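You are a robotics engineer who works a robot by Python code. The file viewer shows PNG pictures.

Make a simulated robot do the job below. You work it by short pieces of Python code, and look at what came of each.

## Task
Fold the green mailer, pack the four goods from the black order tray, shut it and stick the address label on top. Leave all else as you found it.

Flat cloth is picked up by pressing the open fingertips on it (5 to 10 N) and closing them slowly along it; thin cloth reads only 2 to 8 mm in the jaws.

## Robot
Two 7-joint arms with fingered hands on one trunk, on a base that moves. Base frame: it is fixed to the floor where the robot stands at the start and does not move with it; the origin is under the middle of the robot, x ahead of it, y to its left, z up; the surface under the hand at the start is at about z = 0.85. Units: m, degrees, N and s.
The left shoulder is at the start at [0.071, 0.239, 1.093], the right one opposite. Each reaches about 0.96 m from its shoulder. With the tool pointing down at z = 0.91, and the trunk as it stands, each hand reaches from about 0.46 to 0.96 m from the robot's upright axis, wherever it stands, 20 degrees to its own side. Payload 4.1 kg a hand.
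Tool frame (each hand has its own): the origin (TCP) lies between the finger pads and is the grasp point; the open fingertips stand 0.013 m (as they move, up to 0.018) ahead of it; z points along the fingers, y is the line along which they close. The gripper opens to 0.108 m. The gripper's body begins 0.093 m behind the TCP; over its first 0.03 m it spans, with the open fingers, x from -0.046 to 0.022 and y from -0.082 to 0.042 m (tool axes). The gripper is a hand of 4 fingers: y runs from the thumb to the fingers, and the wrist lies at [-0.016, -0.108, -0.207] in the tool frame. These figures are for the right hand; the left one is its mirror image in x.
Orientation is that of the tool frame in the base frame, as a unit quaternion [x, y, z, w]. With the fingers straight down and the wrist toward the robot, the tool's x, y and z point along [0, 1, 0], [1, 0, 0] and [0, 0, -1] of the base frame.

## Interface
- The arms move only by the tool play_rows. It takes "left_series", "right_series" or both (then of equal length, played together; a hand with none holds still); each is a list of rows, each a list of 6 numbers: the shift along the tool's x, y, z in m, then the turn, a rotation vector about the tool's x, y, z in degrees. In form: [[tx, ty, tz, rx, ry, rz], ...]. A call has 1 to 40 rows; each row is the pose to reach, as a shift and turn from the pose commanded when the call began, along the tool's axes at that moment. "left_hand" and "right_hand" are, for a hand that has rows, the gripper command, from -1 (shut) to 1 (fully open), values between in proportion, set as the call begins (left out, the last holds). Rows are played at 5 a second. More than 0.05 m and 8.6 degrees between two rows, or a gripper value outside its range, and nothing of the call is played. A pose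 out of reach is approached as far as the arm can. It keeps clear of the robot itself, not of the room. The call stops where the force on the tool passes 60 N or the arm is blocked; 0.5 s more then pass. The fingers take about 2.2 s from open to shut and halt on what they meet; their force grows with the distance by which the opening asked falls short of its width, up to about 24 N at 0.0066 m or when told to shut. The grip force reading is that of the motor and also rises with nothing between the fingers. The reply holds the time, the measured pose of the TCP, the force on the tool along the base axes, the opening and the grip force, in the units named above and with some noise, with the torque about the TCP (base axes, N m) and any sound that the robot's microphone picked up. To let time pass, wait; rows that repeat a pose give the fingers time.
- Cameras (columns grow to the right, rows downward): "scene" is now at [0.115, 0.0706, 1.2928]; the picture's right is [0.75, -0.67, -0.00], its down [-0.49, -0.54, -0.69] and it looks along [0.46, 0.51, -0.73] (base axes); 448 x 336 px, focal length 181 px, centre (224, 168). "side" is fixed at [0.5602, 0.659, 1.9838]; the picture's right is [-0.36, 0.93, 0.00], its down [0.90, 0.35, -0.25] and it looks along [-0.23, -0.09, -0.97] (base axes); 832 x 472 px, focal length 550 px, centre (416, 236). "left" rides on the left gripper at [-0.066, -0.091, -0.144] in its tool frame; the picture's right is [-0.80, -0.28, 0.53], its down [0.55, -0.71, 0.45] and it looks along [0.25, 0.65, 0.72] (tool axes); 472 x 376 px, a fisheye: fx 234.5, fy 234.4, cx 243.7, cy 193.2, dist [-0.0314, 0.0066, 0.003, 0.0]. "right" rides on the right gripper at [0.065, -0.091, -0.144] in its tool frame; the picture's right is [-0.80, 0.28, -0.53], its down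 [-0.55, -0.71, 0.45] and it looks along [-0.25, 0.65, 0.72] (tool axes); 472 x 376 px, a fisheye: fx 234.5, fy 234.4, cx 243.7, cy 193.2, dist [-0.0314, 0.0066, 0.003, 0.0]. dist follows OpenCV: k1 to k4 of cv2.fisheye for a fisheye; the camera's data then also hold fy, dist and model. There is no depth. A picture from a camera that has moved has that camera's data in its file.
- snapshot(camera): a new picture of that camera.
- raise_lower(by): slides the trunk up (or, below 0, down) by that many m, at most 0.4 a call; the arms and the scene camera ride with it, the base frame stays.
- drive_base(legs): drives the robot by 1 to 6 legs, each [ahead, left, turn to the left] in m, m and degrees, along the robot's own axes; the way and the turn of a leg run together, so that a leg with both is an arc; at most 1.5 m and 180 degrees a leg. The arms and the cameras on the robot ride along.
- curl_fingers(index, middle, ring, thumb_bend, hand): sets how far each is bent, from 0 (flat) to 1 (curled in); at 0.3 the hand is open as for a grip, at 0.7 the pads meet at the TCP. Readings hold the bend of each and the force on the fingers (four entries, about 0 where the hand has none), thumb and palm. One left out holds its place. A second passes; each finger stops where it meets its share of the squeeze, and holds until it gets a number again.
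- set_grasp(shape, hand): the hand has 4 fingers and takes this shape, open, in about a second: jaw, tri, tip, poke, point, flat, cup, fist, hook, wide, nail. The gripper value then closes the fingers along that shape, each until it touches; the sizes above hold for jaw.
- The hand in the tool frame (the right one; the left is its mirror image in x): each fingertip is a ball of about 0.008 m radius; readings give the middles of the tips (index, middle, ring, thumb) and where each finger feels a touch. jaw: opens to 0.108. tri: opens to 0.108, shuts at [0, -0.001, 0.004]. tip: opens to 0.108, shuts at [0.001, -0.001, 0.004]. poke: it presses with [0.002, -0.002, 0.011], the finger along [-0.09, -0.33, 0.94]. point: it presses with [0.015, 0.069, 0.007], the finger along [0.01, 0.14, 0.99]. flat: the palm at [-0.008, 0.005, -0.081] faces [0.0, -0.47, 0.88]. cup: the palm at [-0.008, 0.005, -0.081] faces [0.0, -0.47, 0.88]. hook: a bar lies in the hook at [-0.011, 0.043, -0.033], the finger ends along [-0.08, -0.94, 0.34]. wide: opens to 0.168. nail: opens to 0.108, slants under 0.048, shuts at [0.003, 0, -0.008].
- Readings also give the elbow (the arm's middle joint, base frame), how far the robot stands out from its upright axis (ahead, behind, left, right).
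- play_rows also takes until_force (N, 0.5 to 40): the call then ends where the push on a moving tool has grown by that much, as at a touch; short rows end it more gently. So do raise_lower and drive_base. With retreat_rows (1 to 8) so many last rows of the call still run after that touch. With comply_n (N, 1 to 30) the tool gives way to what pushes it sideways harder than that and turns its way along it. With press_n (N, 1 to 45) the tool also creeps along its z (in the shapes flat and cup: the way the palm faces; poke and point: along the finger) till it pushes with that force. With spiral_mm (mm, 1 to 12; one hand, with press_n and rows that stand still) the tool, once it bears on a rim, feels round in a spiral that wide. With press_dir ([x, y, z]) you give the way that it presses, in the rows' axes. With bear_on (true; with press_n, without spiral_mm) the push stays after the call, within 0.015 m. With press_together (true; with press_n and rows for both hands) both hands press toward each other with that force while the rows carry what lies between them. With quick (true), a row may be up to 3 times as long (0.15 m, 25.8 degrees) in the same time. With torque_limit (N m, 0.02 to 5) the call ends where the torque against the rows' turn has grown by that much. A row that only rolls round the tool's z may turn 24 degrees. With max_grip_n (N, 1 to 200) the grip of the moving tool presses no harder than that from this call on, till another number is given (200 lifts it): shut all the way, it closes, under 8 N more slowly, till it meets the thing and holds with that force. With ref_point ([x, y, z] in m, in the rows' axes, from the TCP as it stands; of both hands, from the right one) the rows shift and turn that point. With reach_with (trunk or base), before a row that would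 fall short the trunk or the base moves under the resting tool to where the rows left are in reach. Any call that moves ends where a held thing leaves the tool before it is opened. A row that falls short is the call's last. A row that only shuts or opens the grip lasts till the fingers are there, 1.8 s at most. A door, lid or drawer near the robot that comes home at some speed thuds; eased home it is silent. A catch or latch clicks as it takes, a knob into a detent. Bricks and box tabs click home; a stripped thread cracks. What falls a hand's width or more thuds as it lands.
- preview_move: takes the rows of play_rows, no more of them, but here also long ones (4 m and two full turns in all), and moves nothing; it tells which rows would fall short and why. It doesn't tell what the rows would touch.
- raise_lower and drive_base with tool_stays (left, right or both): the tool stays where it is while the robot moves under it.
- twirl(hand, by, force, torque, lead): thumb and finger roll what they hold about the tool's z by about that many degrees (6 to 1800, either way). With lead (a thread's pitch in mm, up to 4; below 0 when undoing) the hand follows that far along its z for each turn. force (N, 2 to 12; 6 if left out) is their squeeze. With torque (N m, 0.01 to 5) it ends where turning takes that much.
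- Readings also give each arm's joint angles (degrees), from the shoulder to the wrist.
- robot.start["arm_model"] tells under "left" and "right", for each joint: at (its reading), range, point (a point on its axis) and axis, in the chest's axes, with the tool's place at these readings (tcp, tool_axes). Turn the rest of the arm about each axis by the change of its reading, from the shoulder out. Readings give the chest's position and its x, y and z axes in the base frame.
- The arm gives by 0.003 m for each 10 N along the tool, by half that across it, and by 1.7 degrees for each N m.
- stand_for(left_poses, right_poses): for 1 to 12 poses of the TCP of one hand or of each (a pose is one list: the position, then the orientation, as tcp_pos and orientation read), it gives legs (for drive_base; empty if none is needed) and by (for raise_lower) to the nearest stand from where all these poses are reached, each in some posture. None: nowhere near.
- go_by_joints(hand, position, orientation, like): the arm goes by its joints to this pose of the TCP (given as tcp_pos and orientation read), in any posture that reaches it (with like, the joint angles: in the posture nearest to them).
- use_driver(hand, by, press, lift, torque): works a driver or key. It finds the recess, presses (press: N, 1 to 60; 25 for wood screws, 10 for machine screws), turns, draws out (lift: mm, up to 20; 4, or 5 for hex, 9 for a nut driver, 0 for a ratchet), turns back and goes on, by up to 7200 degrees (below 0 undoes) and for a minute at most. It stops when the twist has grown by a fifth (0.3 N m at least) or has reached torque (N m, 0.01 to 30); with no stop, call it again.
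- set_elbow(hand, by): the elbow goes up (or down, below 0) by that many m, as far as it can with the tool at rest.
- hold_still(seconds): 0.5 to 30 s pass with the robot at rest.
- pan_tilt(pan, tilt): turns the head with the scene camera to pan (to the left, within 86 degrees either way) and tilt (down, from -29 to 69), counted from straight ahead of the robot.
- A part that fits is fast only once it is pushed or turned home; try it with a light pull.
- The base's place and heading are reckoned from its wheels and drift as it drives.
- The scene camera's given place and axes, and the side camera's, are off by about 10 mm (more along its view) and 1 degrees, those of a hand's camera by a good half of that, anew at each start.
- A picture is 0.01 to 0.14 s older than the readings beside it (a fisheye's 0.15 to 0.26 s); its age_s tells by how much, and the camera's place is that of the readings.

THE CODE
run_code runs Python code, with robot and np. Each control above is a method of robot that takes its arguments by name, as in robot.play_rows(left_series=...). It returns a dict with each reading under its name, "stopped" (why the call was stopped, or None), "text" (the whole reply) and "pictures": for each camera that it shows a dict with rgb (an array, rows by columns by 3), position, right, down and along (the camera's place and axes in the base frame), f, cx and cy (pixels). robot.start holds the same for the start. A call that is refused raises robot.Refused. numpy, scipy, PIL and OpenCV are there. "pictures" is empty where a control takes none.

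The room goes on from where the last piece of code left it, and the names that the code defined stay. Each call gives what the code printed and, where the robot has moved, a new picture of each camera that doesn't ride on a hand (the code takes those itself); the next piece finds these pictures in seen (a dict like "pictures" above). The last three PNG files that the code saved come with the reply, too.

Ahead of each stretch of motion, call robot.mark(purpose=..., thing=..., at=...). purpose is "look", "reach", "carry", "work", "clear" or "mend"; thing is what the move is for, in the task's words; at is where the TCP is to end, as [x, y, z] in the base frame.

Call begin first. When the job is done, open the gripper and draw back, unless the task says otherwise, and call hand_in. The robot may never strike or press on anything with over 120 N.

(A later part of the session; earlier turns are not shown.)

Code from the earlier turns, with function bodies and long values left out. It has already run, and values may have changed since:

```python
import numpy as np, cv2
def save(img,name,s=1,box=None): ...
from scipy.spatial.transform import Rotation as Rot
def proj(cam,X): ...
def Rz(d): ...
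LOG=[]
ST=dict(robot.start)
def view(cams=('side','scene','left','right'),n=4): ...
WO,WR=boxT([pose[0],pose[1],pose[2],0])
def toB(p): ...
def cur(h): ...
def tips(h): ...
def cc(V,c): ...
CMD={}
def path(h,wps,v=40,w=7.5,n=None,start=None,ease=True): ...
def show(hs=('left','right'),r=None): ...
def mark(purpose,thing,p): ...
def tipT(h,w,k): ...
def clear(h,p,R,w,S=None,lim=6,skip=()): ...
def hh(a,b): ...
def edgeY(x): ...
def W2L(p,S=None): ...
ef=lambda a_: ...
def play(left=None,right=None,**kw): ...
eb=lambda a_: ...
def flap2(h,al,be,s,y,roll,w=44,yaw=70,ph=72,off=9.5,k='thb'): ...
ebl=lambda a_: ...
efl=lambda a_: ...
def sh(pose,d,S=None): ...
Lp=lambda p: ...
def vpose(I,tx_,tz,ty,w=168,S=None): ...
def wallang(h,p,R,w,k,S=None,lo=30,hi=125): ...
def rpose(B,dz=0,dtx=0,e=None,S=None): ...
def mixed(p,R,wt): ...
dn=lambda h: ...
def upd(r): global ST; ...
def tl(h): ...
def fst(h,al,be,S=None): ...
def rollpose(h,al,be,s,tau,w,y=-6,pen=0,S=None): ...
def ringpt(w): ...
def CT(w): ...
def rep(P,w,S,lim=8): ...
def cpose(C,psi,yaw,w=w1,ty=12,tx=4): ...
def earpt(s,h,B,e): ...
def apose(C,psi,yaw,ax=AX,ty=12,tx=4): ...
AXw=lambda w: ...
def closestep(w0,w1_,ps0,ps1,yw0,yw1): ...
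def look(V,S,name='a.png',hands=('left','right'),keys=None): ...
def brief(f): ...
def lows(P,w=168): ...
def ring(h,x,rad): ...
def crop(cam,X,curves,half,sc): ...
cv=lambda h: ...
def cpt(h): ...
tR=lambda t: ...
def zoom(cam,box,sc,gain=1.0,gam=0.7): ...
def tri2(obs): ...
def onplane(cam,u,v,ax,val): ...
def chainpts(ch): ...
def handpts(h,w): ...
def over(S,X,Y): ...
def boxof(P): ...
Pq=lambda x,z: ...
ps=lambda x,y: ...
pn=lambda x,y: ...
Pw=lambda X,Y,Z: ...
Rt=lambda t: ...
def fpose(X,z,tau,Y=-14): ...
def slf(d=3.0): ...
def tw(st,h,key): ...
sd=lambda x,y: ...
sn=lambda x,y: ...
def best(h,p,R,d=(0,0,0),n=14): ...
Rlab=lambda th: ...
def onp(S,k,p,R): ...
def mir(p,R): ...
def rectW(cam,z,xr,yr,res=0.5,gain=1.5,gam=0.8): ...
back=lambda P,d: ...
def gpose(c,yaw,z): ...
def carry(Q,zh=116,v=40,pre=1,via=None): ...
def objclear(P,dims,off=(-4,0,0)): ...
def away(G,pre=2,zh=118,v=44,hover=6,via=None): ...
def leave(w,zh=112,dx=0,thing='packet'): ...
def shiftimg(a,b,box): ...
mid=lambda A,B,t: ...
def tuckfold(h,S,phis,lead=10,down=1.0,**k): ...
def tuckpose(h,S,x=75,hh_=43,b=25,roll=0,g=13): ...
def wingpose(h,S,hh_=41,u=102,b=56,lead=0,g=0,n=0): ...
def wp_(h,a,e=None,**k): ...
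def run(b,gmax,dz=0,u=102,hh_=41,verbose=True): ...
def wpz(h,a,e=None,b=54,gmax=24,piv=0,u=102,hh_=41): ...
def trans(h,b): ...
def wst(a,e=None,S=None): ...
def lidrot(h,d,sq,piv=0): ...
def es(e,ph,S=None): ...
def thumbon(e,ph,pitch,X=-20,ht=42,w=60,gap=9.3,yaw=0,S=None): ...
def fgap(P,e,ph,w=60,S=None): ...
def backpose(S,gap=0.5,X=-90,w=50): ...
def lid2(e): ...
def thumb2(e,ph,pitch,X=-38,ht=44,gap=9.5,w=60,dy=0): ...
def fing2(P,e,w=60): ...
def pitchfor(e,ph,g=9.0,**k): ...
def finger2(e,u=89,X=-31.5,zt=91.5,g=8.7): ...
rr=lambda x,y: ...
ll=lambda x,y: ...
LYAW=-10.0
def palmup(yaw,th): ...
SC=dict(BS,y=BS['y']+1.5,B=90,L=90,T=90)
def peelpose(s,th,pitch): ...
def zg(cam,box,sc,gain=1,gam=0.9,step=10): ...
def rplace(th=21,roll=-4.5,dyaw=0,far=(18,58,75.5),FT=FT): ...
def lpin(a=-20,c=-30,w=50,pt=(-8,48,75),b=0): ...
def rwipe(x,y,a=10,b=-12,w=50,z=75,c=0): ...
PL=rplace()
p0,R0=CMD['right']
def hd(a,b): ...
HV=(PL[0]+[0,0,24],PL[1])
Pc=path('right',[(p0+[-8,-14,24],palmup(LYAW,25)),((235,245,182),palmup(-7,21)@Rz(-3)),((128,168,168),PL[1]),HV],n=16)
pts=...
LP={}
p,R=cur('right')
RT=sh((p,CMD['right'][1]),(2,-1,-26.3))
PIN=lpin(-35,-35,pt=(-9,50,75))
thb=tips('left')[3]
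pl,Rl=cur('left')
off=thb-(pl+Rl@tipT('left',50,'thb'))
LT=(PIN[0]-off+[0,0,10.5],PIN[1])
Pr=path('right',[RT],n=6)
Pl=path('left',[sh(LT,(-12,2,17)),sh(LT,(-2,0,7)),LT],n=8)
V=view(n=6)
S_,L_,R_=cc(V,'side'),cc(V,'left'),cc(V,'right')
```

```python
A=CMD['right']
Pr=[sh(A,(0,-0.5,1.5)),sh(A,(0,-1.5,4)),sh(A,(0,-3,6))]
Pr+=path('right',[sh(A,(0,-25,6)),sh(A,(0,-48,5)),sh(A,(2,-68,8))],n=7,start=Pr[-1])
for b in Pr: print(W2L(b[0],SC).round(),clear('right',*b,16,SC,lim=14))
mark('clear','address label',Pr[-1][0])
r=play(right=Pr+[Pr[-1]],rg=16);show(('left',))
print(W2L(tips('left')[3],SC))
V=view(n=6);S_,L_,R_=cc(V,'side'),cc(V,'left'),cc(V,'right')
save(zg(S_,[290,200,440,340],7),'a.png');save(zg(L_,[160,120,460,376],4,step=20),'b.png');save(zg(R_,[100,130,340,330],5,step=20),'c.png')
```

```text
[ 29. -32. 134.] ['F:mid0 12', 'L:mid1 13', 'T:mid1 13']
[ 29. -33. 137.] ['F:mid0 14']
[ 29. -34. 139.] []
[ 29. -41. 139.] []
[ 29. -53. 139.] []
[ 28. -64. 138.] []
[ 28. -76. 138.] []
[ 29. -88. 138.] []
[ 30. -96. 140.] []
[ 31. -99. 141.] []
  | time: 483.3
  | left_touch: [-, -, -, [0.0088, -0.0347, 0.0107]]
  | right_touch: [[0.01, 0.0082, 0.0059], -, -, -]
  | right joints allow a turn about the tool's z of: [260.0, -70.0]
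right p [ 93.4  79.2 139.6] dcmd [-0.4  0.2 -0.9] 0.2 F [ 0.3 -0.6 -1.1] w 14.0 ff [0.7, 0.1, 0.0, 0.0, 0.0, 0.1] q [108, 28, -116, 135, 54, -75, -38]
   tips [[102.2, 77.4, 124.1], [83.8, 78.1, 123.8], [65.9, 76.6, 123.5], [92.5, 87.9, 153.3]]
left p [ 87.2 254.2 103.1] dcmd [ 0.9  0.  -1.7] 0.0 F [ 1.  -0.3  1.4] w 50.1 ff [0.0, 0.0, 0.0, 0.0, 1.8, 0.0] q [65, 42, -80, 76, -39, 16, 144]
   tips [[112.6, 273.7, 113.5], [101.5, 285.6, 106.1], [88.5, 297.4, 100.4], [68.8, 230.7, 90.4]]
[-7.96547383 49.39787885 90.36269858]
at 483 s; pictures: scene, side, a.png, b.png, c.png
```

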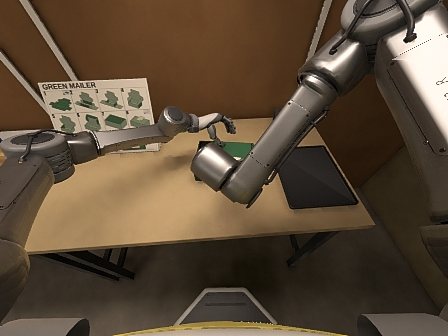

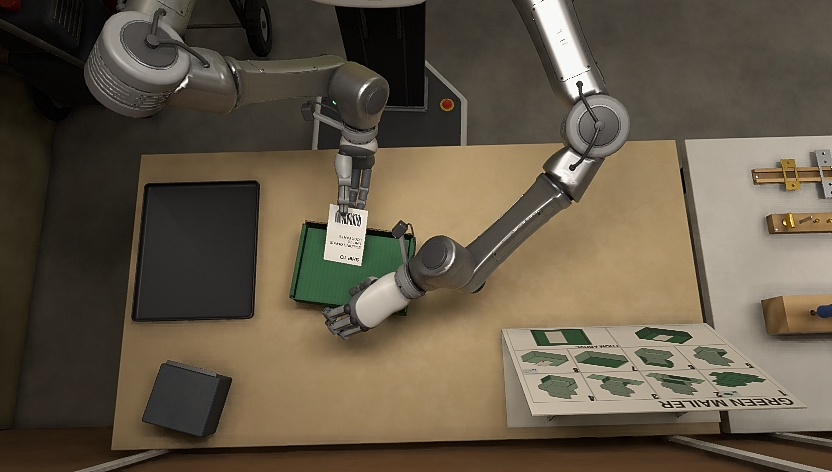

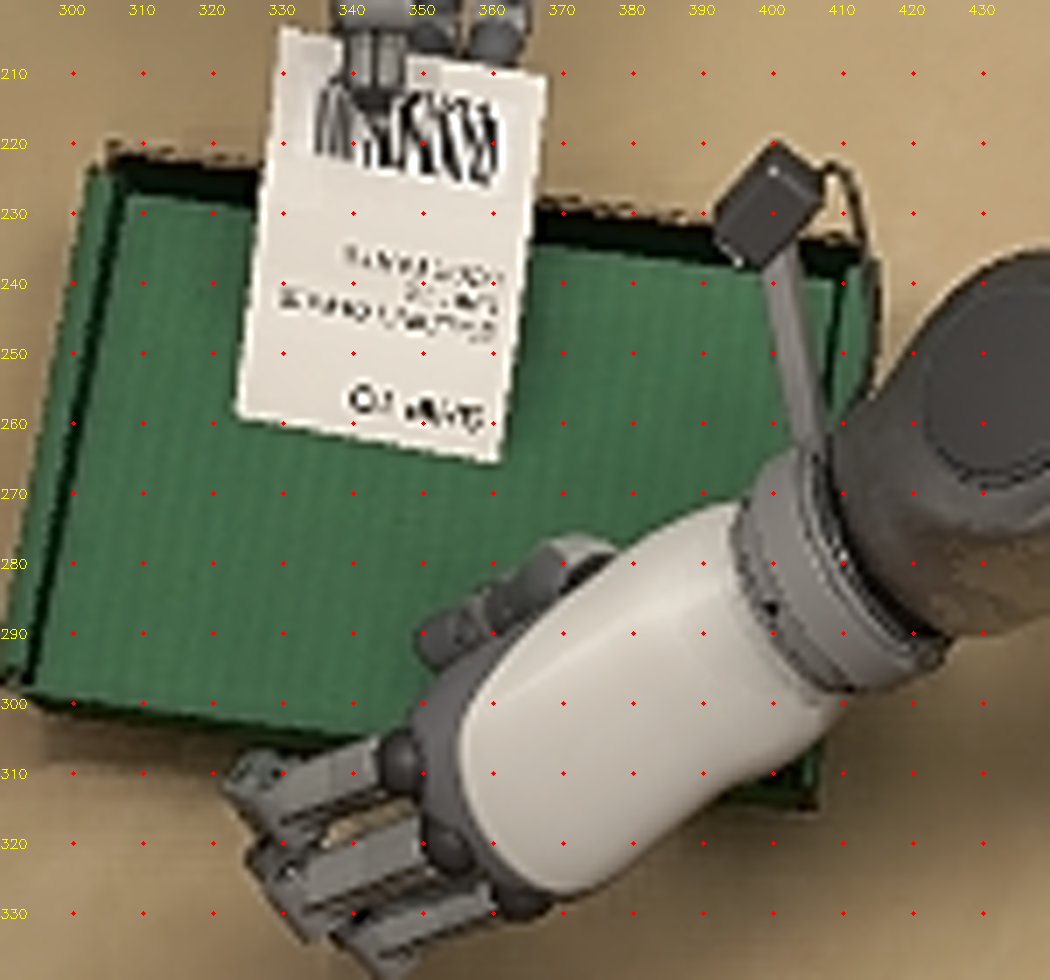

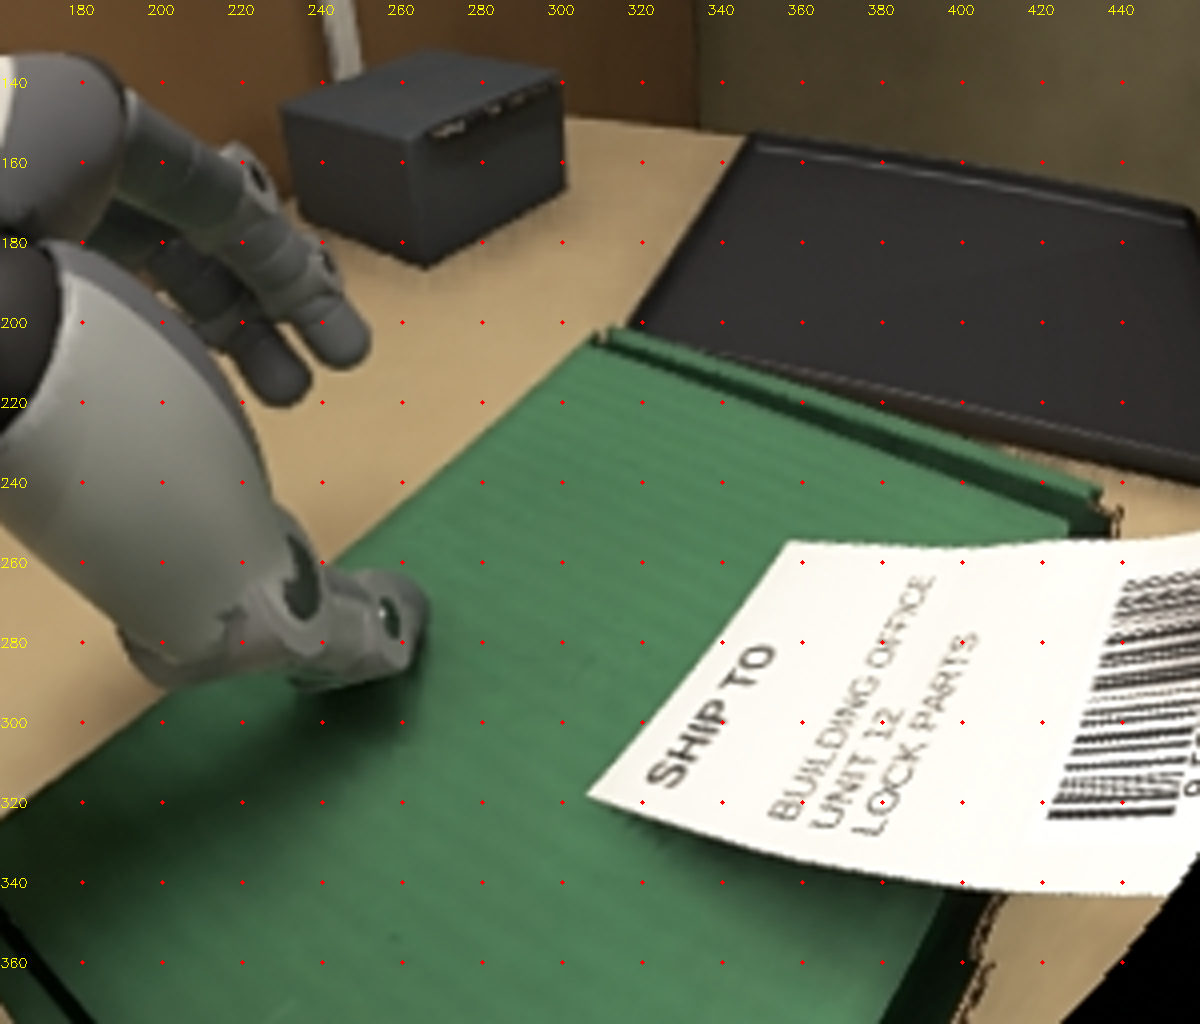

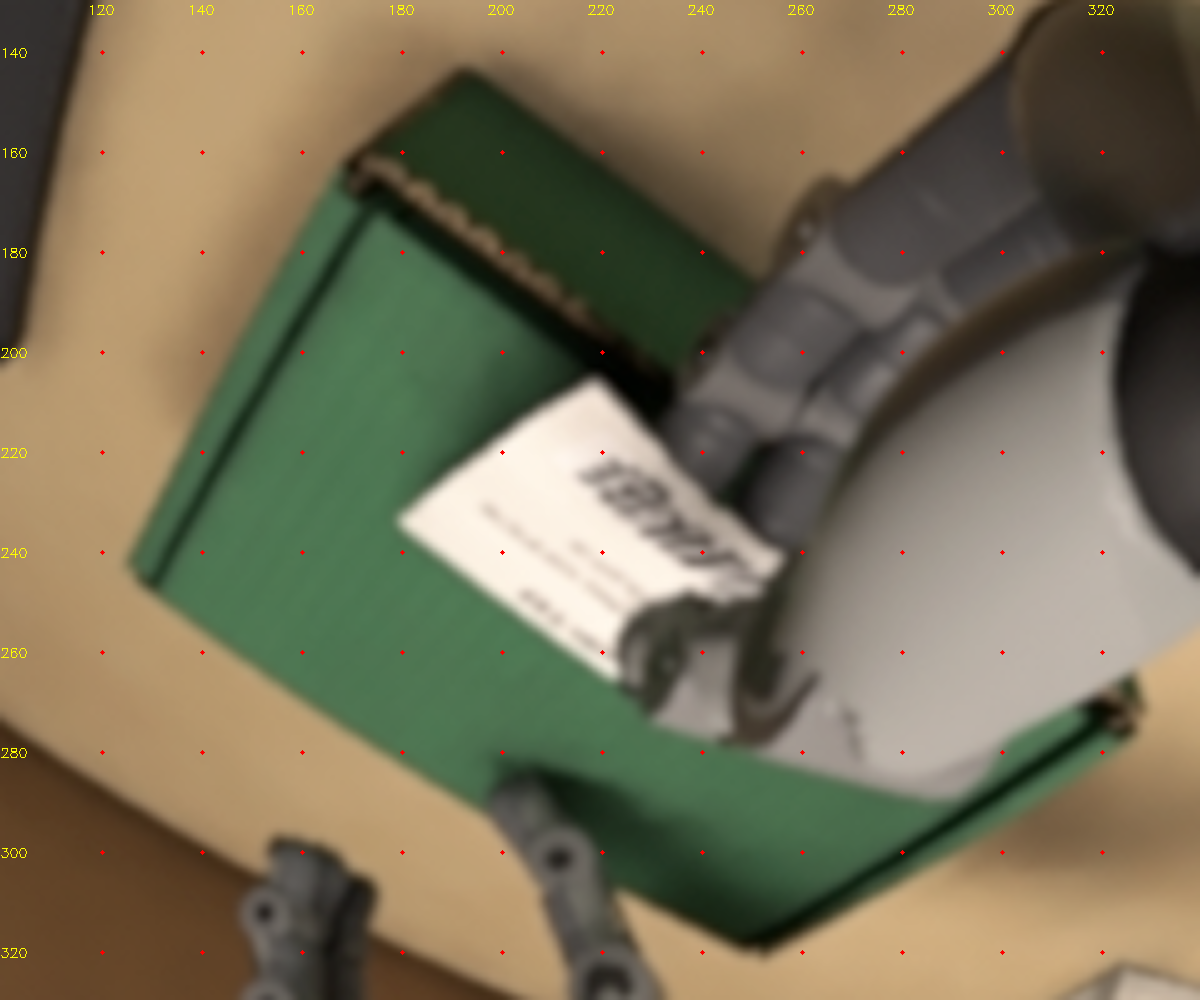

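```python
print(tw(ST,'left','touch'),tw(ST,'right','touch'))
pts={'farL':[(S_,360.8,265.5),(L_,306.3,318.5),(R_,230,274)],'farR':[(S_,323.2,258.7),(R_,179,234),(L_,356.3,255)],
'nearR':[(S_,329.8,203.7),(R_,219,204.5)],'boxBR':[(S_,289.3,296.5),(L_,307,204),(R_,125,242)],'boxFR':[(S_,302.5,224),(L_,433,241.5),(R_,166,164)]}
p,R=cur('right');LP={}
for k,o in pts.items():
    X,e=tri2(o);LP[k]=X;print(k,W2L(X,SC).round(1),e,'tool',(R.T@(X-p)).round(1))
print([W2L(t,SC).round(1).tolist() for t in tips('right')])
print(len(LOG),type(LOG[-1]))
for i,s in enumerate(LOG[-45:]):
    try:
        for h in('left','right'):
            if h+'_touch' in s and s[h+'_touch']:
                T=tw(s,h,'touch');print(i,s['time'],h,[None if t is None or np.isnan(np.array(t,float)).any() else W2L(t,SC).round(1).tolist() for t in T],s[h+'_finger forces'])
    except Exception as e: print(i,e)
save(zoom(L_,[0,0,472,376],3,1,0.9),'a.png')
```

```text
[None, None, None, [69.0, 232.4, 78.8]] [[104.1, 81.1, 130.5], None, None, None]
farL [-13.4  -6.   82.2] [1.4, 4.6, 0.9] tool [-44.4  16.7 107.9]
farR [64.4 -8.1 76.6] [2.2, 1.6, 5.1] tool [ 32.8  28.6 107.6]
nearR [  61.5 -110.6  130.7] [0.5, 1.2] tool [30.3 14.7 -7.5]
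boxBR [115.9  75.7  73.2] [2.7, 5.8, 2.5] tool [ 86.6   5.5 186.7]
boxFR [120.6 -73.9  74.3] [1.7, 2.8, 1.3] tool [86.5 58.4 46.7]
[[39.1, -100.3, 124.1], [20.8, -101.2, 123.8], [3.1, -104.4, 123.5], [28.6, -90.7, 153.3]]
199 <class 'dict'>
1 379.4 right [None, None, None, [265.1, 72.5, 10.7]] [0.0, 0.1, 0.0, 0.0, 3.2, 0.0]
3 382.5 right [None, [224.0, 83.8, 1.9], None, None] [0.0, 2.7, 0.1, 0.0, 0.0, 0.1]
4 384.3 right [[240.0, 65.5, 10.5], [236.1, 82.0, 10.9], [232.1, 98.9, 11.2], [279.0, 86.5, 10.4]] [5.5, 4.0, 1.7, 0.0, 11.8, 0.1]
5 387.8 right [[17.7, 4.0, 33.8], [15.4, 22.1, 32.1], [13.9, 41.8, 30.2], [58.2, 19.2, 33.2]] [5.2, 3.8, 1.4, 0.0, 9.6, 0.1]
6 388.9 right [[17.2, 6.4, 27.8], [15.6, 26.0, 26.4], [15.4, 43.7, 24.4], [57.4, 21.8, 27.9]] [5.6, 4.2, 1.4, 0.1, 9.7, 0.0]
10 397.2 right [[386.1, 90.4, 11.5], [385.1, 108.3, 11.3], [384.8, 127.5, 11.3], [420.9, 102.2, 11.2]] [1.2, 1.9, 1.5, 0.0, 4.0, 0.0]
13 401.5 right [[367.8, 86.4, 2.0], [369.5, 112.8, 2.1], None, None] [0.5, 0.7, 0.1, 0.0, 0.0, 0.1]
14 403.2 right [[383.7, 90.7, 10.8], [383.5, 108.5, 11.8], [384.2, 127.4, 13.3], [421.1, 102.9, 11.0]] [5.1, 2.4, 2.1, 0.0, 11.2, 0.0]
15 408.0 right [[-52.4, -0.2, 24.6], [-54.2, 18.4, 24.2], [-55.5, 35.4, 23.2], [-18.5, 13.4, 26.1]] [5.5, 2.8, 1.1, 0.2, 9.3, 0.1]
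16 409.3 right [[-53.9, -1.9, 19.5], [-55.2, 15.8, 19.9], [-57.1, 33.5, 20.9], [-18.8, 12.7, 20.3]] [5.3, 2.6, 1.8, 0.0, 9.1, 0.0]
19 419.5 left [[-77.6, 99.7, 270.8], [-84.8, 96.8, 254.7], [-96.6, 93.1, 241.1], [-84.1, 94.3, 266.5]] [15.6, 4.6, 1.9, 0.0, 21.2, 0.0]
19 419.5 right [[52.2, 113.8, 271.1], [60.5, 111.9, 254.5], [71.2, 111.1, 240.6], [58.7, 110.1, 266.5]] [11.9, 6.5, 2.6, 0.1, 21.4, 0.0]
20 421.9 left [[-73.2, 61.4, 255.1], [-84.5, 71.7, 245.2], [-97.7, 81.7, 236.2], [-82.3, 61.6, 249.5]] [14.1, 3.8, 2.2, 0.0, 21.7, 0.0]
20 421.9 right [[55.2, 70.5, 258.1], [64.7, 87.8, 244.3], [76.7, 98.9, 234.4], [64.9, 78.0, 247.8]] [22.7, 4.7, 1.2, 0.0, 25.9, 0.0]
21 424.2 left [[-72.1, 47.3, 219.8], [-83.9, 62.7, 219.8], [-97.6, 75.8, 221.9], [-80.5, 52.9, 216.2]] [16.9, 4.1, 2.0, 0.0, 21.0, 0.0]
21 424.2 right [[58.8, 61.5, 219.4], [64.1, 76.9, 220.0], [74.3, 92.6, 220.6], [63.5, 67.3, 216.0]] [14.6, 6.7, 2.5, 0.1, 21.1, 0.1]
24 431.2 left [[-144.3, 81.4, 180.6], [-155.6, 76.2, 172.4], [-169.9, 71.5, 164.3], [-148.2, 76.7, 179.5]] [12.6, 5.4, 3.7, 0.0, 22.1, 0.1]
24 431.2 right [[118.3, 112.1, 183.2], [135.2, 111.6, 169.7], [152.5, 111.7, 163.4], [128.1, 109.1, 177.6]] [17.0, 6.9, 2.8, 0.0, 26.1, 0.0]
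25 433.9 left [[-130.0, 61.7, 183.5], [-138.5, 48.4, 173.8], [-146.6, 35.8, 168.6], [-131.8, 54.6, 183.2]] [13.3, 5.7, 4.6, 0.0, 22.1, 0.1]
25 433.9 right [[118.2, 80.2, 181.3], [122.5, 74.2, 174.9], [134.7, 59.4, 167.4], [116.7, 75.9, 182.9]] [15.6, 10.2, 3.3, 0.0, 22.7, 0.1]
26 436.2 left [[-111.2, 58.5, 183.1], [-110.2, 45.0, 169.0], [-108.9, 24.8, 167.4], [-108.0, 47.9, 187.6]] [19.0, 12.8, 3.2, 0.0, 24.9, 0.0]
26 436.2 right [[99.1, 73.4, 180.2], [99.0, 71.1, 173.4], [98.7, 46.3, 168.7], [94.3, 58.3, 202.4]] [24.7, 29.8, 4.4, 0.0, 27.8, 0.0]
27 438.7 left [[-105.3, 10.0, 164.1], [-104.0, 6.1, 147.5], [-101.7, -13.1, 133.4], [-100.6, -7.4, 164.1]] [13.5, 7.9, 1.4, 0.0, 14.3, 0.0]
27 438.7 right [[97.8, 30.2, 163.4], [97.2, 26.1, 147.0], [96.7, 5.4, 135.4], [94.8, 7.3, 166.0]] [10.7, 10.7, 1.3, 0.0, 14.5, 0.0]
28 440.8 left [[-104.1, -16.8, 135.1], [-103.0, -13.6, 117.8], [-101.6, -24.4, 96.9], [-98.0, -33.2, 128.3]] [12.8, 7.6, 1.4, 0.1, 14.1, 0.0]
28 440.8 right [[99.1, 2.7, 133.5], [97.0, 6.2, 117.0], [96.5, -7.7, 98.4], [96.7, -19.2, 128.6]] [10.4, 10.3, 1.0, 0.0, 14.1, 0.0]
29 445.3 left [[-100.8, -19.6, 134.0], [-101.7, -21.2, 116.0], [-102.4, -26.7, 98.9], [-98.3, -26.1, 127.3]] [7.0, 2.4, 1.6, 0.0, 12.2, 0.1]
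30 447.2 left [[-100.9, -19.1, 134.2], [-101.3, -21.5, 114.6], [-102.5, -27.5, 98.1], [-99.2, -25.7, 127.3]] [8.5, 2.0, 1.3, 0.0, 12.4, 0.1]
30 447.2 right [None, None, None, [-40.8, -72.7, 172.1]] [0.1, 0.0, 0.0, 0.0, 0.6, 0.1]
31 452.3 right [None, None, None, [-41.5, -68.5, 164.3]] [0.1, 0.0, 0.0, 0.0, 1.6, 0.1]
32 454.3 left [[-88.7, 78.7, 50.8], None, None, None] [1.2, 0.0, 0.1, 0.0, 0.1, 0.0]
32 454.3 right [None, None, None, [-36.1, -62.9, 115.9]] [0.3, 0.1, 0.0, 0.0, 4.2, 0.0]
33 456.1 left [[-89.7, 78.6, 51.1], None, None, None] [2.7, 0.1, 0.0, 0.0, 0.0, 0.0]
33 456.1 right [None, None, None, [-36.9, -63.2, 90.8]] [0.2, 0.1, 0.1, 0.0, 3.5, 0.0]
34 459.1 right [[-52.6, -11.4, 75.6], [-27.0, -15.6, 74.7], None, None] [10.0, 1.1, 0.0, 0.0, 0.1, 0.0]
37 466.8 right [[285.4, 218.6, 71.8], None, None, [280.5, 219.5, 73.5]] [0.8, 0.1, 0.2, 0.1, 4.9, 0.1]
38 467.7 right [[285.3, 217.3, 72.9], [268.8, 217.3, 72.4], None, [280.2, 219.2, 72.4]] [3.5, 1.4, 0.1, 0.0, 8.0, 0.0]
39 468.9 right [[284.3, 215.8, 72.5], [268.2, 215.9, 71.6], None, [279.6, 216.9, 72.8]] [4.4, 2.3, 0.2, 0.0, 8.2, 0.0]
40 472.8 right [[286.1, 238.2, 140.3], [269.9, 239.3, 142.2], None, [280.9, 237.6, 141.6]] [3.9, 1.3, 0.1, 0.1, 4.3, 0.0]
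41 477.5 right [[30.7, -27.6, 155.9], [16.3, -27.4, 154.6], None, [26.1, -27.2, 156.0]] [3.9, 1.7, 0.1, 0.1, 5.4, 0.0]
42 479.6 right [[34.1, -27.2, 131.3], [19.8, -27.5, 131.0], None, [29.5, -27.7, 131.6]] [3.9, 1.7, 0.1, 0.1, 5.4, 0.0]
43 480.9 left [None, None, None, [-7.5, 51.2, 80.1]] [0.0, 0.0, 0.0, 0.1, 0.8, 0.1]
43 480.9 right [[33.9, -27.4, 132.0], [19.5, -28.0, 131.0], None, [29.7, -27.9, 132.4]] [3.8, 1.9, 0.3, 0.0, 5.4, 0.0]
44 483.3 left [None, None, None, [-8.0, 51.1, 78.8]] [0.0, 0.0, 0.0, 0.0, 1.8, 0.0]
44 483.3 right [[40.7, -96.4, 130.5], None, None, None] [0.7, 0.1, 0.0, 0.0, 0.0, 0.1]
at 483 s; pictures: a.png
```

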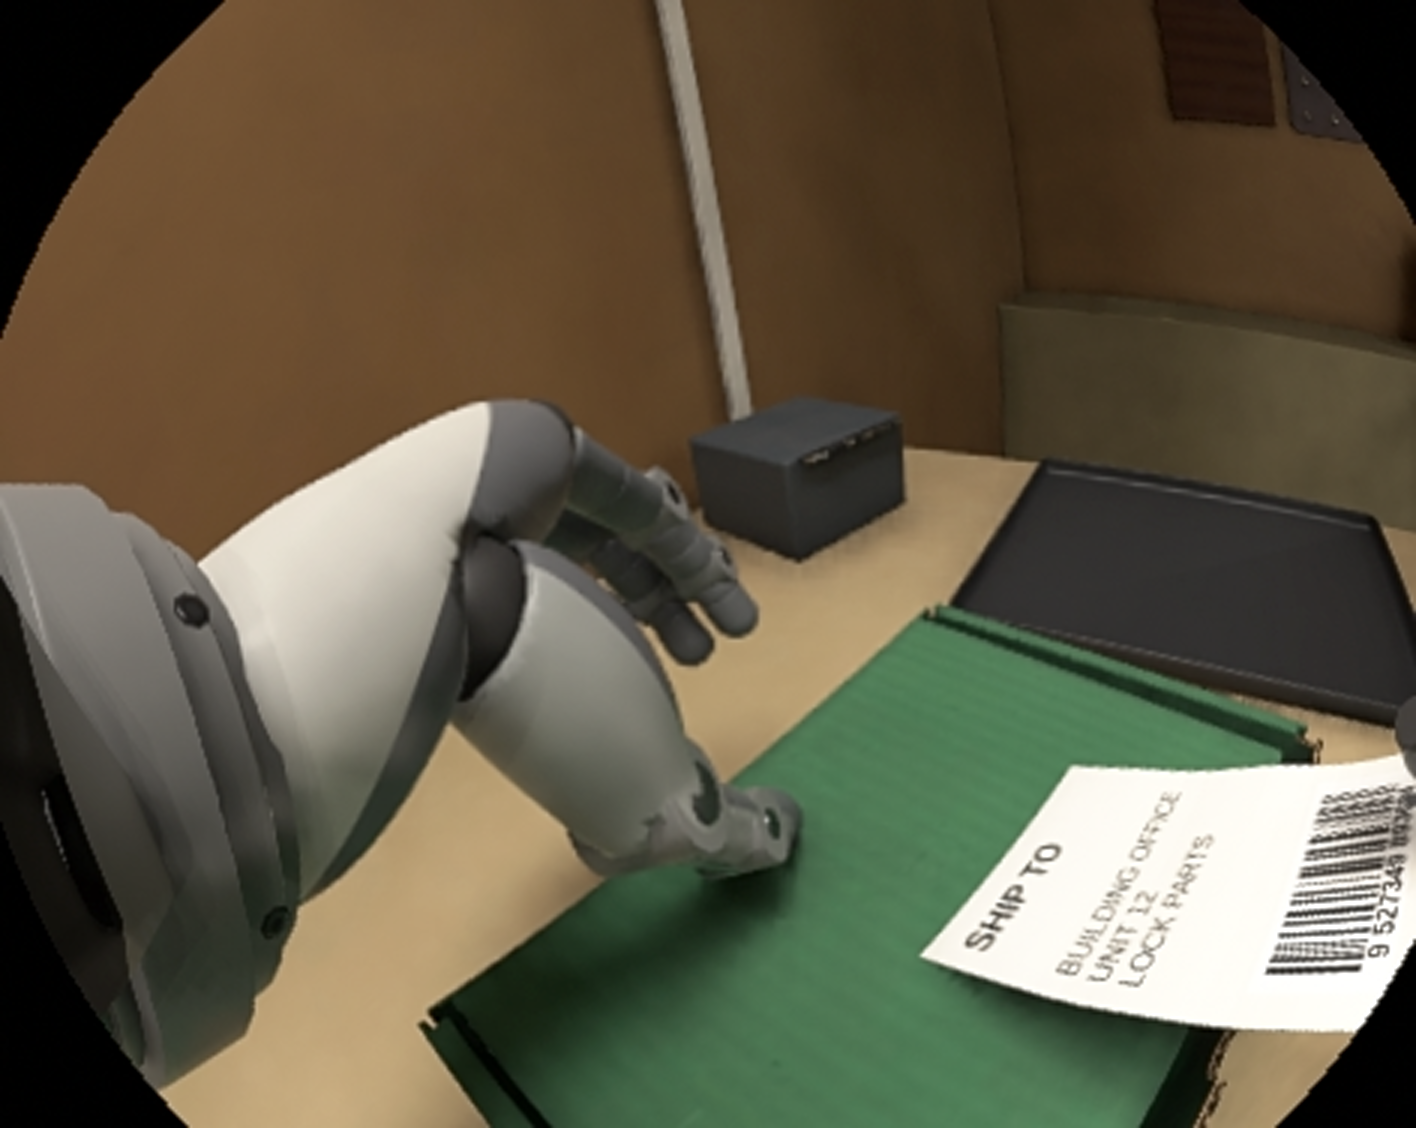

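```python
for s in LOG[-4:]:
    print(s['time'],s['left_finger forces'],s['left_force'],[k for k in s if 'left' in k and 'tip' in k],s.get('left_fingertips'),s.get('left_finger bends'))
print(LOG[-1]['text'])
for s in LOG:
    for h in('left','right'):
        f=s.get(h+'_finger forces')
        if f and f[4]>3 and max(f[:3])<0.6:
            R=WR.T@Rot.from_quat(s[h+'_orientation']).as_matrix()
            print(s['time'],h,'F',f[4],'Ftool',(R.T@(np.array(s[h+'_force'])@WR)).round(1),'w',round(s[h+'_grip_width']*1000),'tip',np.round(np.array(s[h+'_fingertips'][3])*1000,1) if h+'_fingertips' in s else None)
```

```text
477.5 [0.0, 0.0, 0.0, 0.0, 0.0, 0.1] [-0.6, 0.6, 0.4] ['left_fingertips'] [[-0.0082, 0.0323, 0.005], [0.0097, 0.033, 0.0041], [0.0278, 0.0332, 0.0007], [0.0026, -0.0325, 0.0028]] None
479.6 [0.0, 0.0, 0.0, 0.0, 0.1, 0.0] [0.3, -0.1, -0.7] ['left_fingertips'] [[-0.0082, 0.0323, 0.005], [0.0097, 0.033, 0.0041], [0.0278, 0.0332, 0.0007], [0.0026, -0.0325, 0.0028]] None
480.9 [0.0, 0.0, 0.0, 0.1, 0.8, 0.1] [-0.5, -0.6, 0.3] ['left_fingertips'] [[-0.0082, 0.0323, 0.005], [0.0097, 0.033, 0.0041], [0.0278, 0.0332, 0.0007], [0.0026, -0.0325, 0.0028]] None
483.3 [0.0, 0.0, 0.0, 0.0, 1.8, 0.0] [0.0, -1.0, 1.4] ['left_fingertips'] [[-0.0082, 0.0323, 0.005], [0.0097, 0.033, 0.0041], [0.0278, 0.0332, 0.0007], [0.0024, -0.0323, 0.0012]] None
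time: 483.3
left_tcp_pos: [0.4941, 0.4761, 0.9555]
left_orientation: [0.792, 0.531, -0.108, 0.28]
left_force: [0.0, -1.0, 1.4]
left_still pressing with: 2
left_moment: [0.05, 0.05, 0.04]
left_grip_width: 0.0501
left_finger_force: 0.1
left_shape: jaw
left_bend: [0.52, 0.51, 0.52, 0.5]
left_finger forces: [0.0, 0.0, 0.0, 0.0, 1.8, 0.0]
left_fingertips: [[-0.0082, 0.0323, 0.005], [0.0097, 0.033, 0.0041], [0.0278, 0.0332, 0.0007], [0.0024, -0.0323, 0.0012]]
left_touch: [-, -, -, [0.0088, -0.0347, 0.0107]]
left_joint angles: [64.9, 42.3, -80.5, 75.5, -39.1, 16.0, 144.4]
left_elbow: [0.0852, 0.7875, 1.15]
right_tcp_pos: [0.3295, 0.4163, 0.992]
right_orientation: [0.664, -0.489, 0.368, -0.43]
right_force: [-0.5, -0.5, -1.1]
right_moment: [0.01, 0.02, 0.0]
right_grip_width: 0.014
right_finger_force: 0.0
right_shape: jaw
right_bend: [0.64, 0.64, 0.64, 0.65]
right_finger forces: [0.7, 0.1, 0.0, 0.0, 0.0, 0.1]
right_fingertips: [[0.0078, 0.0155, 0.0046], [-0.0105, 0.0147, 0.0039], [-0.0283, 0.0148, 0.0012], [-0.0004, -0.016, 0.0031]]
right_touch: [[0.01, 0.0082, 0.0059], -, -, -]
right_joint angles: [107.5, 27.7, -115.5, 134.9, 53.8, -74.7, -37.8]
right_elbow: [0.3352, 0.1889, 1.3763]
right joints allow a turn about the tool's z of: [260.0, -70.0]
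trunk travel left (down, up): [-0.746, 0.194]
robot x, y, heading: [-0.1776, 0.2652, 19.4]
stands out: [0.78, 0.289, 0.485, 0.324]
chest position: [-0.1736, 0.267, 1.2391]
chest axes: [[0.9445, 0.3286, -0.0042], [-0.3286, 0.9445, -0.0008], [0.0037, 0.0021, 1.0]]
head pan, tilt: [0.0, 50.0]
29.6 right F 4.1 Ftool [ 1.5 -4.5 -0.4] w 56 tip [ -3.9 -36.2   2.5]
31.6 right F 4.3 Ftool [ 0.8 -5.3 -0.1] w 55 tip [ -3.9 -36.2   2.5]
86.4 right F 8.6 Ftool [-1.  -2.2 -9.4] w 60 tip [ -4.5 -37.5   3.7]
97.6 right F 3.5 Ftool [ 0.3 -2.7 -1.8] w 60 tip [ -3.3 -38.2   3.1]
295.5 left F 22.2 Ftool [  0.3   3.1 -23.8] w 57 tip [  3.  -31.7   2. ]
296.8 left F 25.5 Ftool [  0.1  11.1 -22.1] w 62 tip [  3.3 -35.    3.2]
379.4 right F 3.2 Ftool [ 0.   1.3 -4.1] w 58 tip [ -4.2 -36.7   2.3]
454.3 right F 4.2 Ftool [-0.2 -2.7 -4. ] w 60 tip [ -4.  -39.5   2.9]
456.1 right F 3.5 Ftool [-0.5 -1.2 -3.6] w 59 tip [ -3.9 -37.2   3.1]
at 483 s; pictures: none, as the robot has not moved
```

```python
A=cur('right');A=(A[0],CMD['right'][1]);B=CMD['left']
Pr=[sh(A,(0,0,-1)),sh(A,(0,0,-2)),sh(A,(0,0,-2)),sh(A,(0,0,0))]
Pr+=path('right',[sh(A,(-1,8,9)),sh(A,(-4,35,12)),sh(A,(-6,64,8))],n=8,start=Pr[-1])
Pl=path('left',[sh(B,(-1,2,10)),sh(B,(-2,12,27))],n=8)
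for b in Pr[::2]: print(W2L(b[0],SC).round(),clear('right',*b,8,SC,lim=10),hh((*Pl[-1],50),(*b,0)))
mark('mend','address label',Pr[-1][0])
r=play(left=Pl,right=Pr+[Pr[-1]],rg=0,max_grip_n=8)
V=view(n=6);S_,L_,R_=cc(V,'side'),cc(V,'left'),cc(V,'right')
save(zg(S_,[290,200,440,340],7),'a.png');save(zg(L_,[160,120,460,376],4,step=20),'b.png');save(zg(R_,[100,130,340,330],5,step=20),'c.png')
```

```text
[ 30. -99. 139.] [] cam20-thb1 130
[ 30. -99. 138.] [] cam20-thb1 131
[ 30. -96. 144.] [] cam20-thb1 125
[ 28. -77. 151.] [] cam20-thb1 111
[ 26. -56. 151.] [] cam20-thb1 100
[ 24. -38. 148.] [] thb1-rngT 83
  | time: 486.3
  | right_touch: [[0.0049, 0.0046, 0.0042], [-0.006, -0.0012, 0.0027], -, [-0.0017, 0.0008, 0.0025]]
  | left joints allow a turn about the tool's z of: [70.0, -70.0]
  | right joints allow a turn about the tool's z of: [240.0, -90.0]
left p [ 87.3 266.4 130.4] dcmd [ 1.9  0.1 -1.4] 0.0 F [ 0.9  0.  -0.8] w 49.5 ff [0.0, 0.0, 0.0, 0.0, 0.0, 0.1] q [68, 43, -81, 75, -38, 18, 146]
   tips [[112.8, 285.9, 140.8], [101.6, 297.8, 133.4], [88.6, 309.6, 127.7], [68.3, 241.4, 115.1]]
right p [ 92.8 143.3 146.8] dcmd [-0.4 -0.2 -0.8] 0.3 F [ 0.1  0.3 -0.6] w 0.2 ff [1.6, 2.3, 0.0, 0.0, 2.9, 0.0] q [108, 30, -116, 126, 56, -69, -48]
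   tips [[103.2, 142.1, 137.1], [84.0, 146.1, 140.9], [65.4, 143.3, 141.4], [94.5, 147.6, 149.1]]
at 486 s; pictures: scene, side, a.png, b.png, c.png
```

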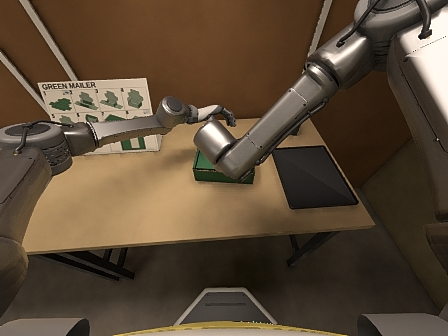

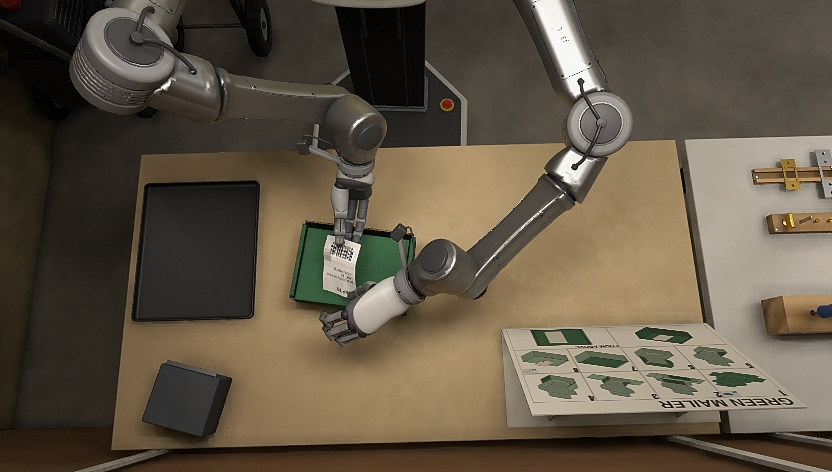

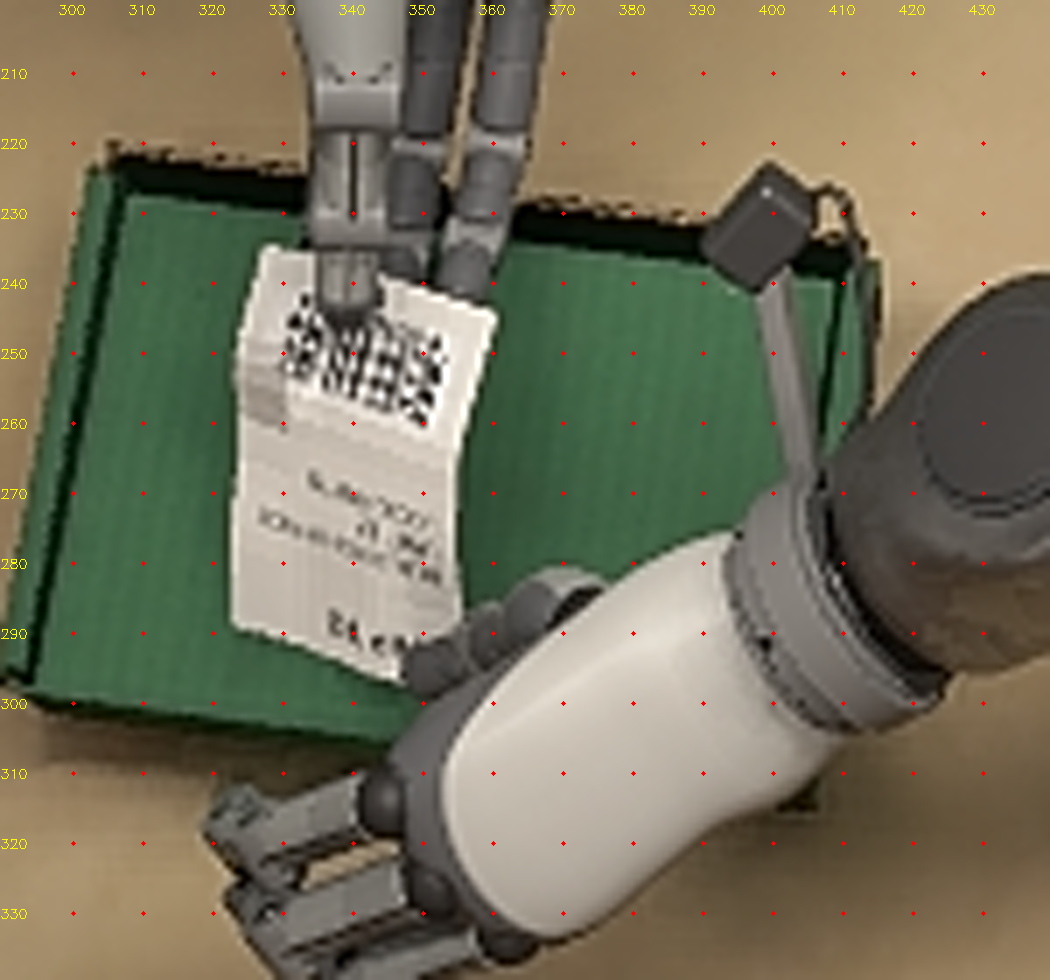

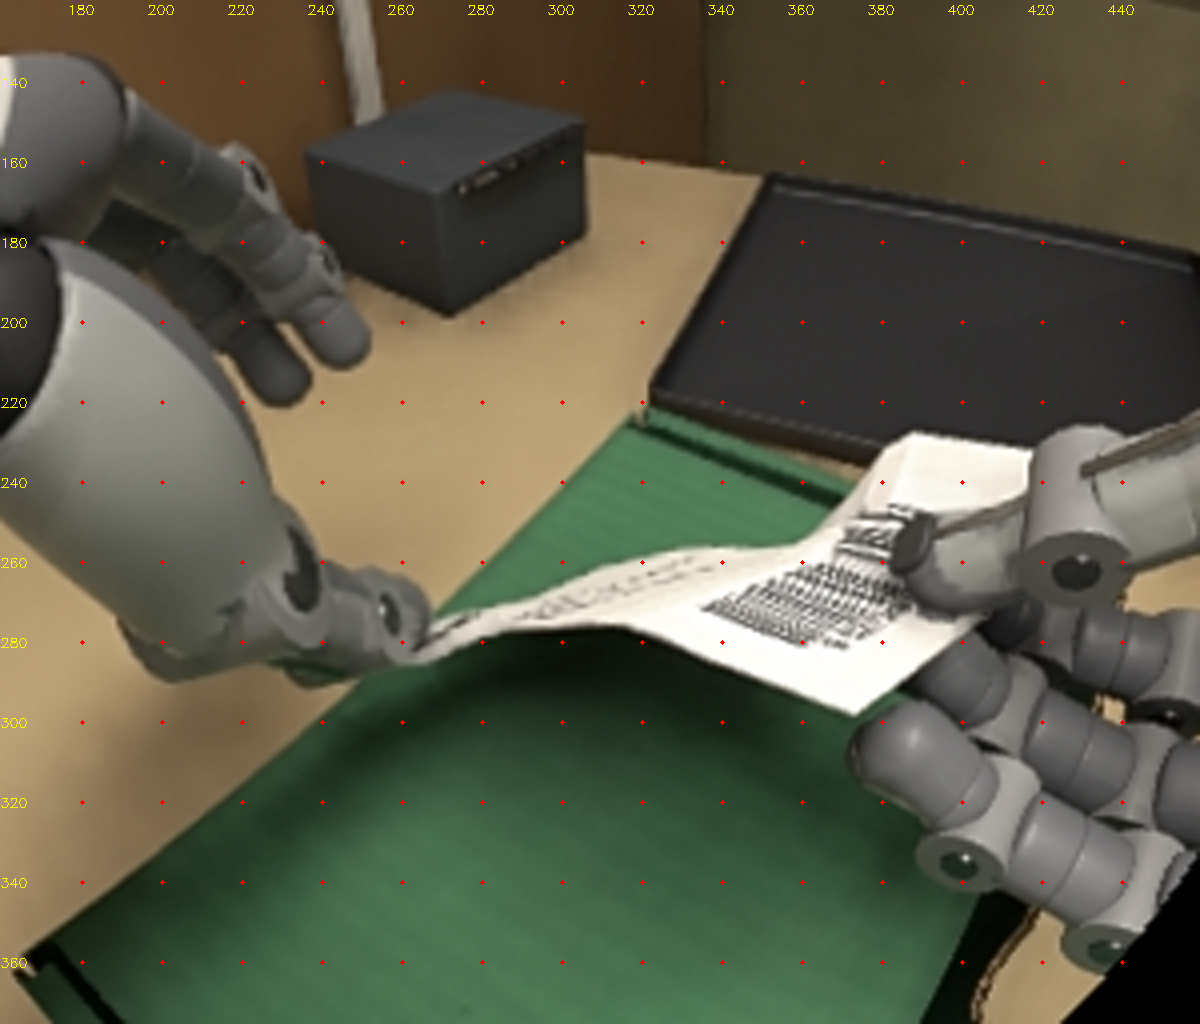

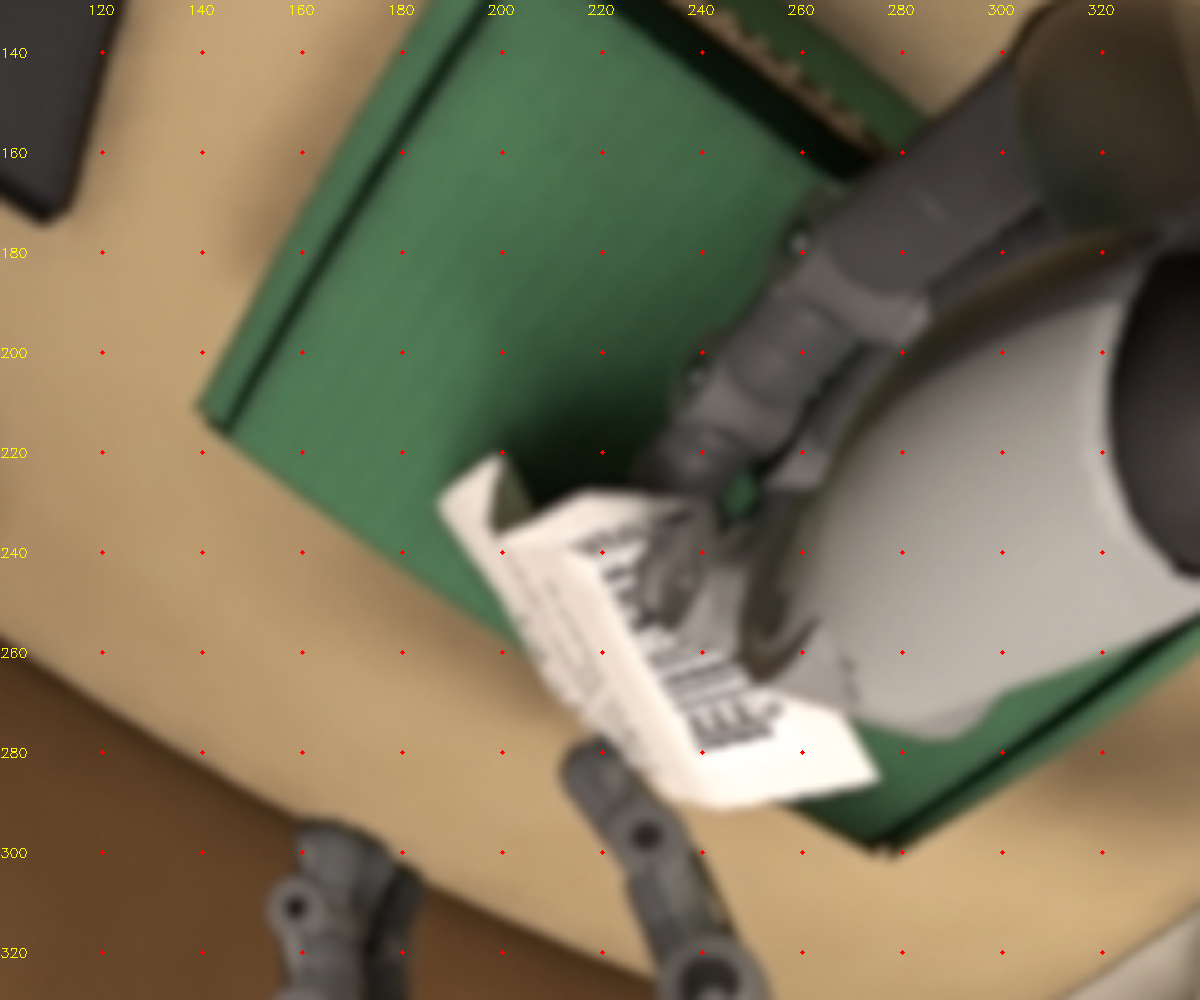

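```python
V=view(('side','left','right'),n=12);S_,L_,R_=cc(V,'side'),cc(V,'left'),cc(V,'right')
save(zg(L_,[230,215,420,320],9,gam=1.6,step=10),'b.png');save(zg(R_,[170,200,290,305],9,gam=1.6,step=10),'c.png')
pts={'nearL':[(S_,360.8,244.7),(L_,373,298.5),(R_,275.5,285.5)],'farR':[(S_,322.5,289),(R_,187,230)],'midR':[(S_,323.5,259),(R_,199,220)],'bendL':[(S_,355.5,265),(L_,315,276),(R_,243,291.5)]}
p,R=cur('right');LP={}
for k,o in pts.items():
    X,e=tri2(o);LP[k]=X;print(k,W2L(X,SC).round(1),e,'tool',(R.T@(X-p)).round(1),'L',proj(L_,toB(X)).round())
print([W2L(t,SC).round(1).tolist() for t in tips('right')],W2L(tips('left')[3],SC),ST['right_fingertips'])
```

```text
nearL [-15.7 -30.1 161.7] [1.6, 4.8, 1.5] tool [-38.1 -18.9  -0.2] L [377. 301.]
farR [55.4 47.7 78.5] [0.7, 1.2] tool [ 29.2  35.9 102.2] L [313. 262.]
midR [ 56.9  -4.6 115.2] [0.7, 1.4] tool [31.7 20.9 40.1] L [369. 254.]
bendL [-10.5   6.1 151.1] [1.4, 2.7, 2.2] tool [-32.6 -21.7  37.3] L [318. 277.]
[[34.2, -35.8, 137.1], [14.8, -33.5, 140.9], [-3.5, -38.0, 141.4], [25.1, -31.1, 149.1]] [ -9.43983878  60.02590681 115.10219066] [[0.0097, 0.0099, 0.0032], [-0.0093, 0.0041, 0.004], [-0.0277, 0.0038, -0.0003], [0.0016, -0.0036, 0.0033]]
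at 486 s; pictures: b.png, c.png
```

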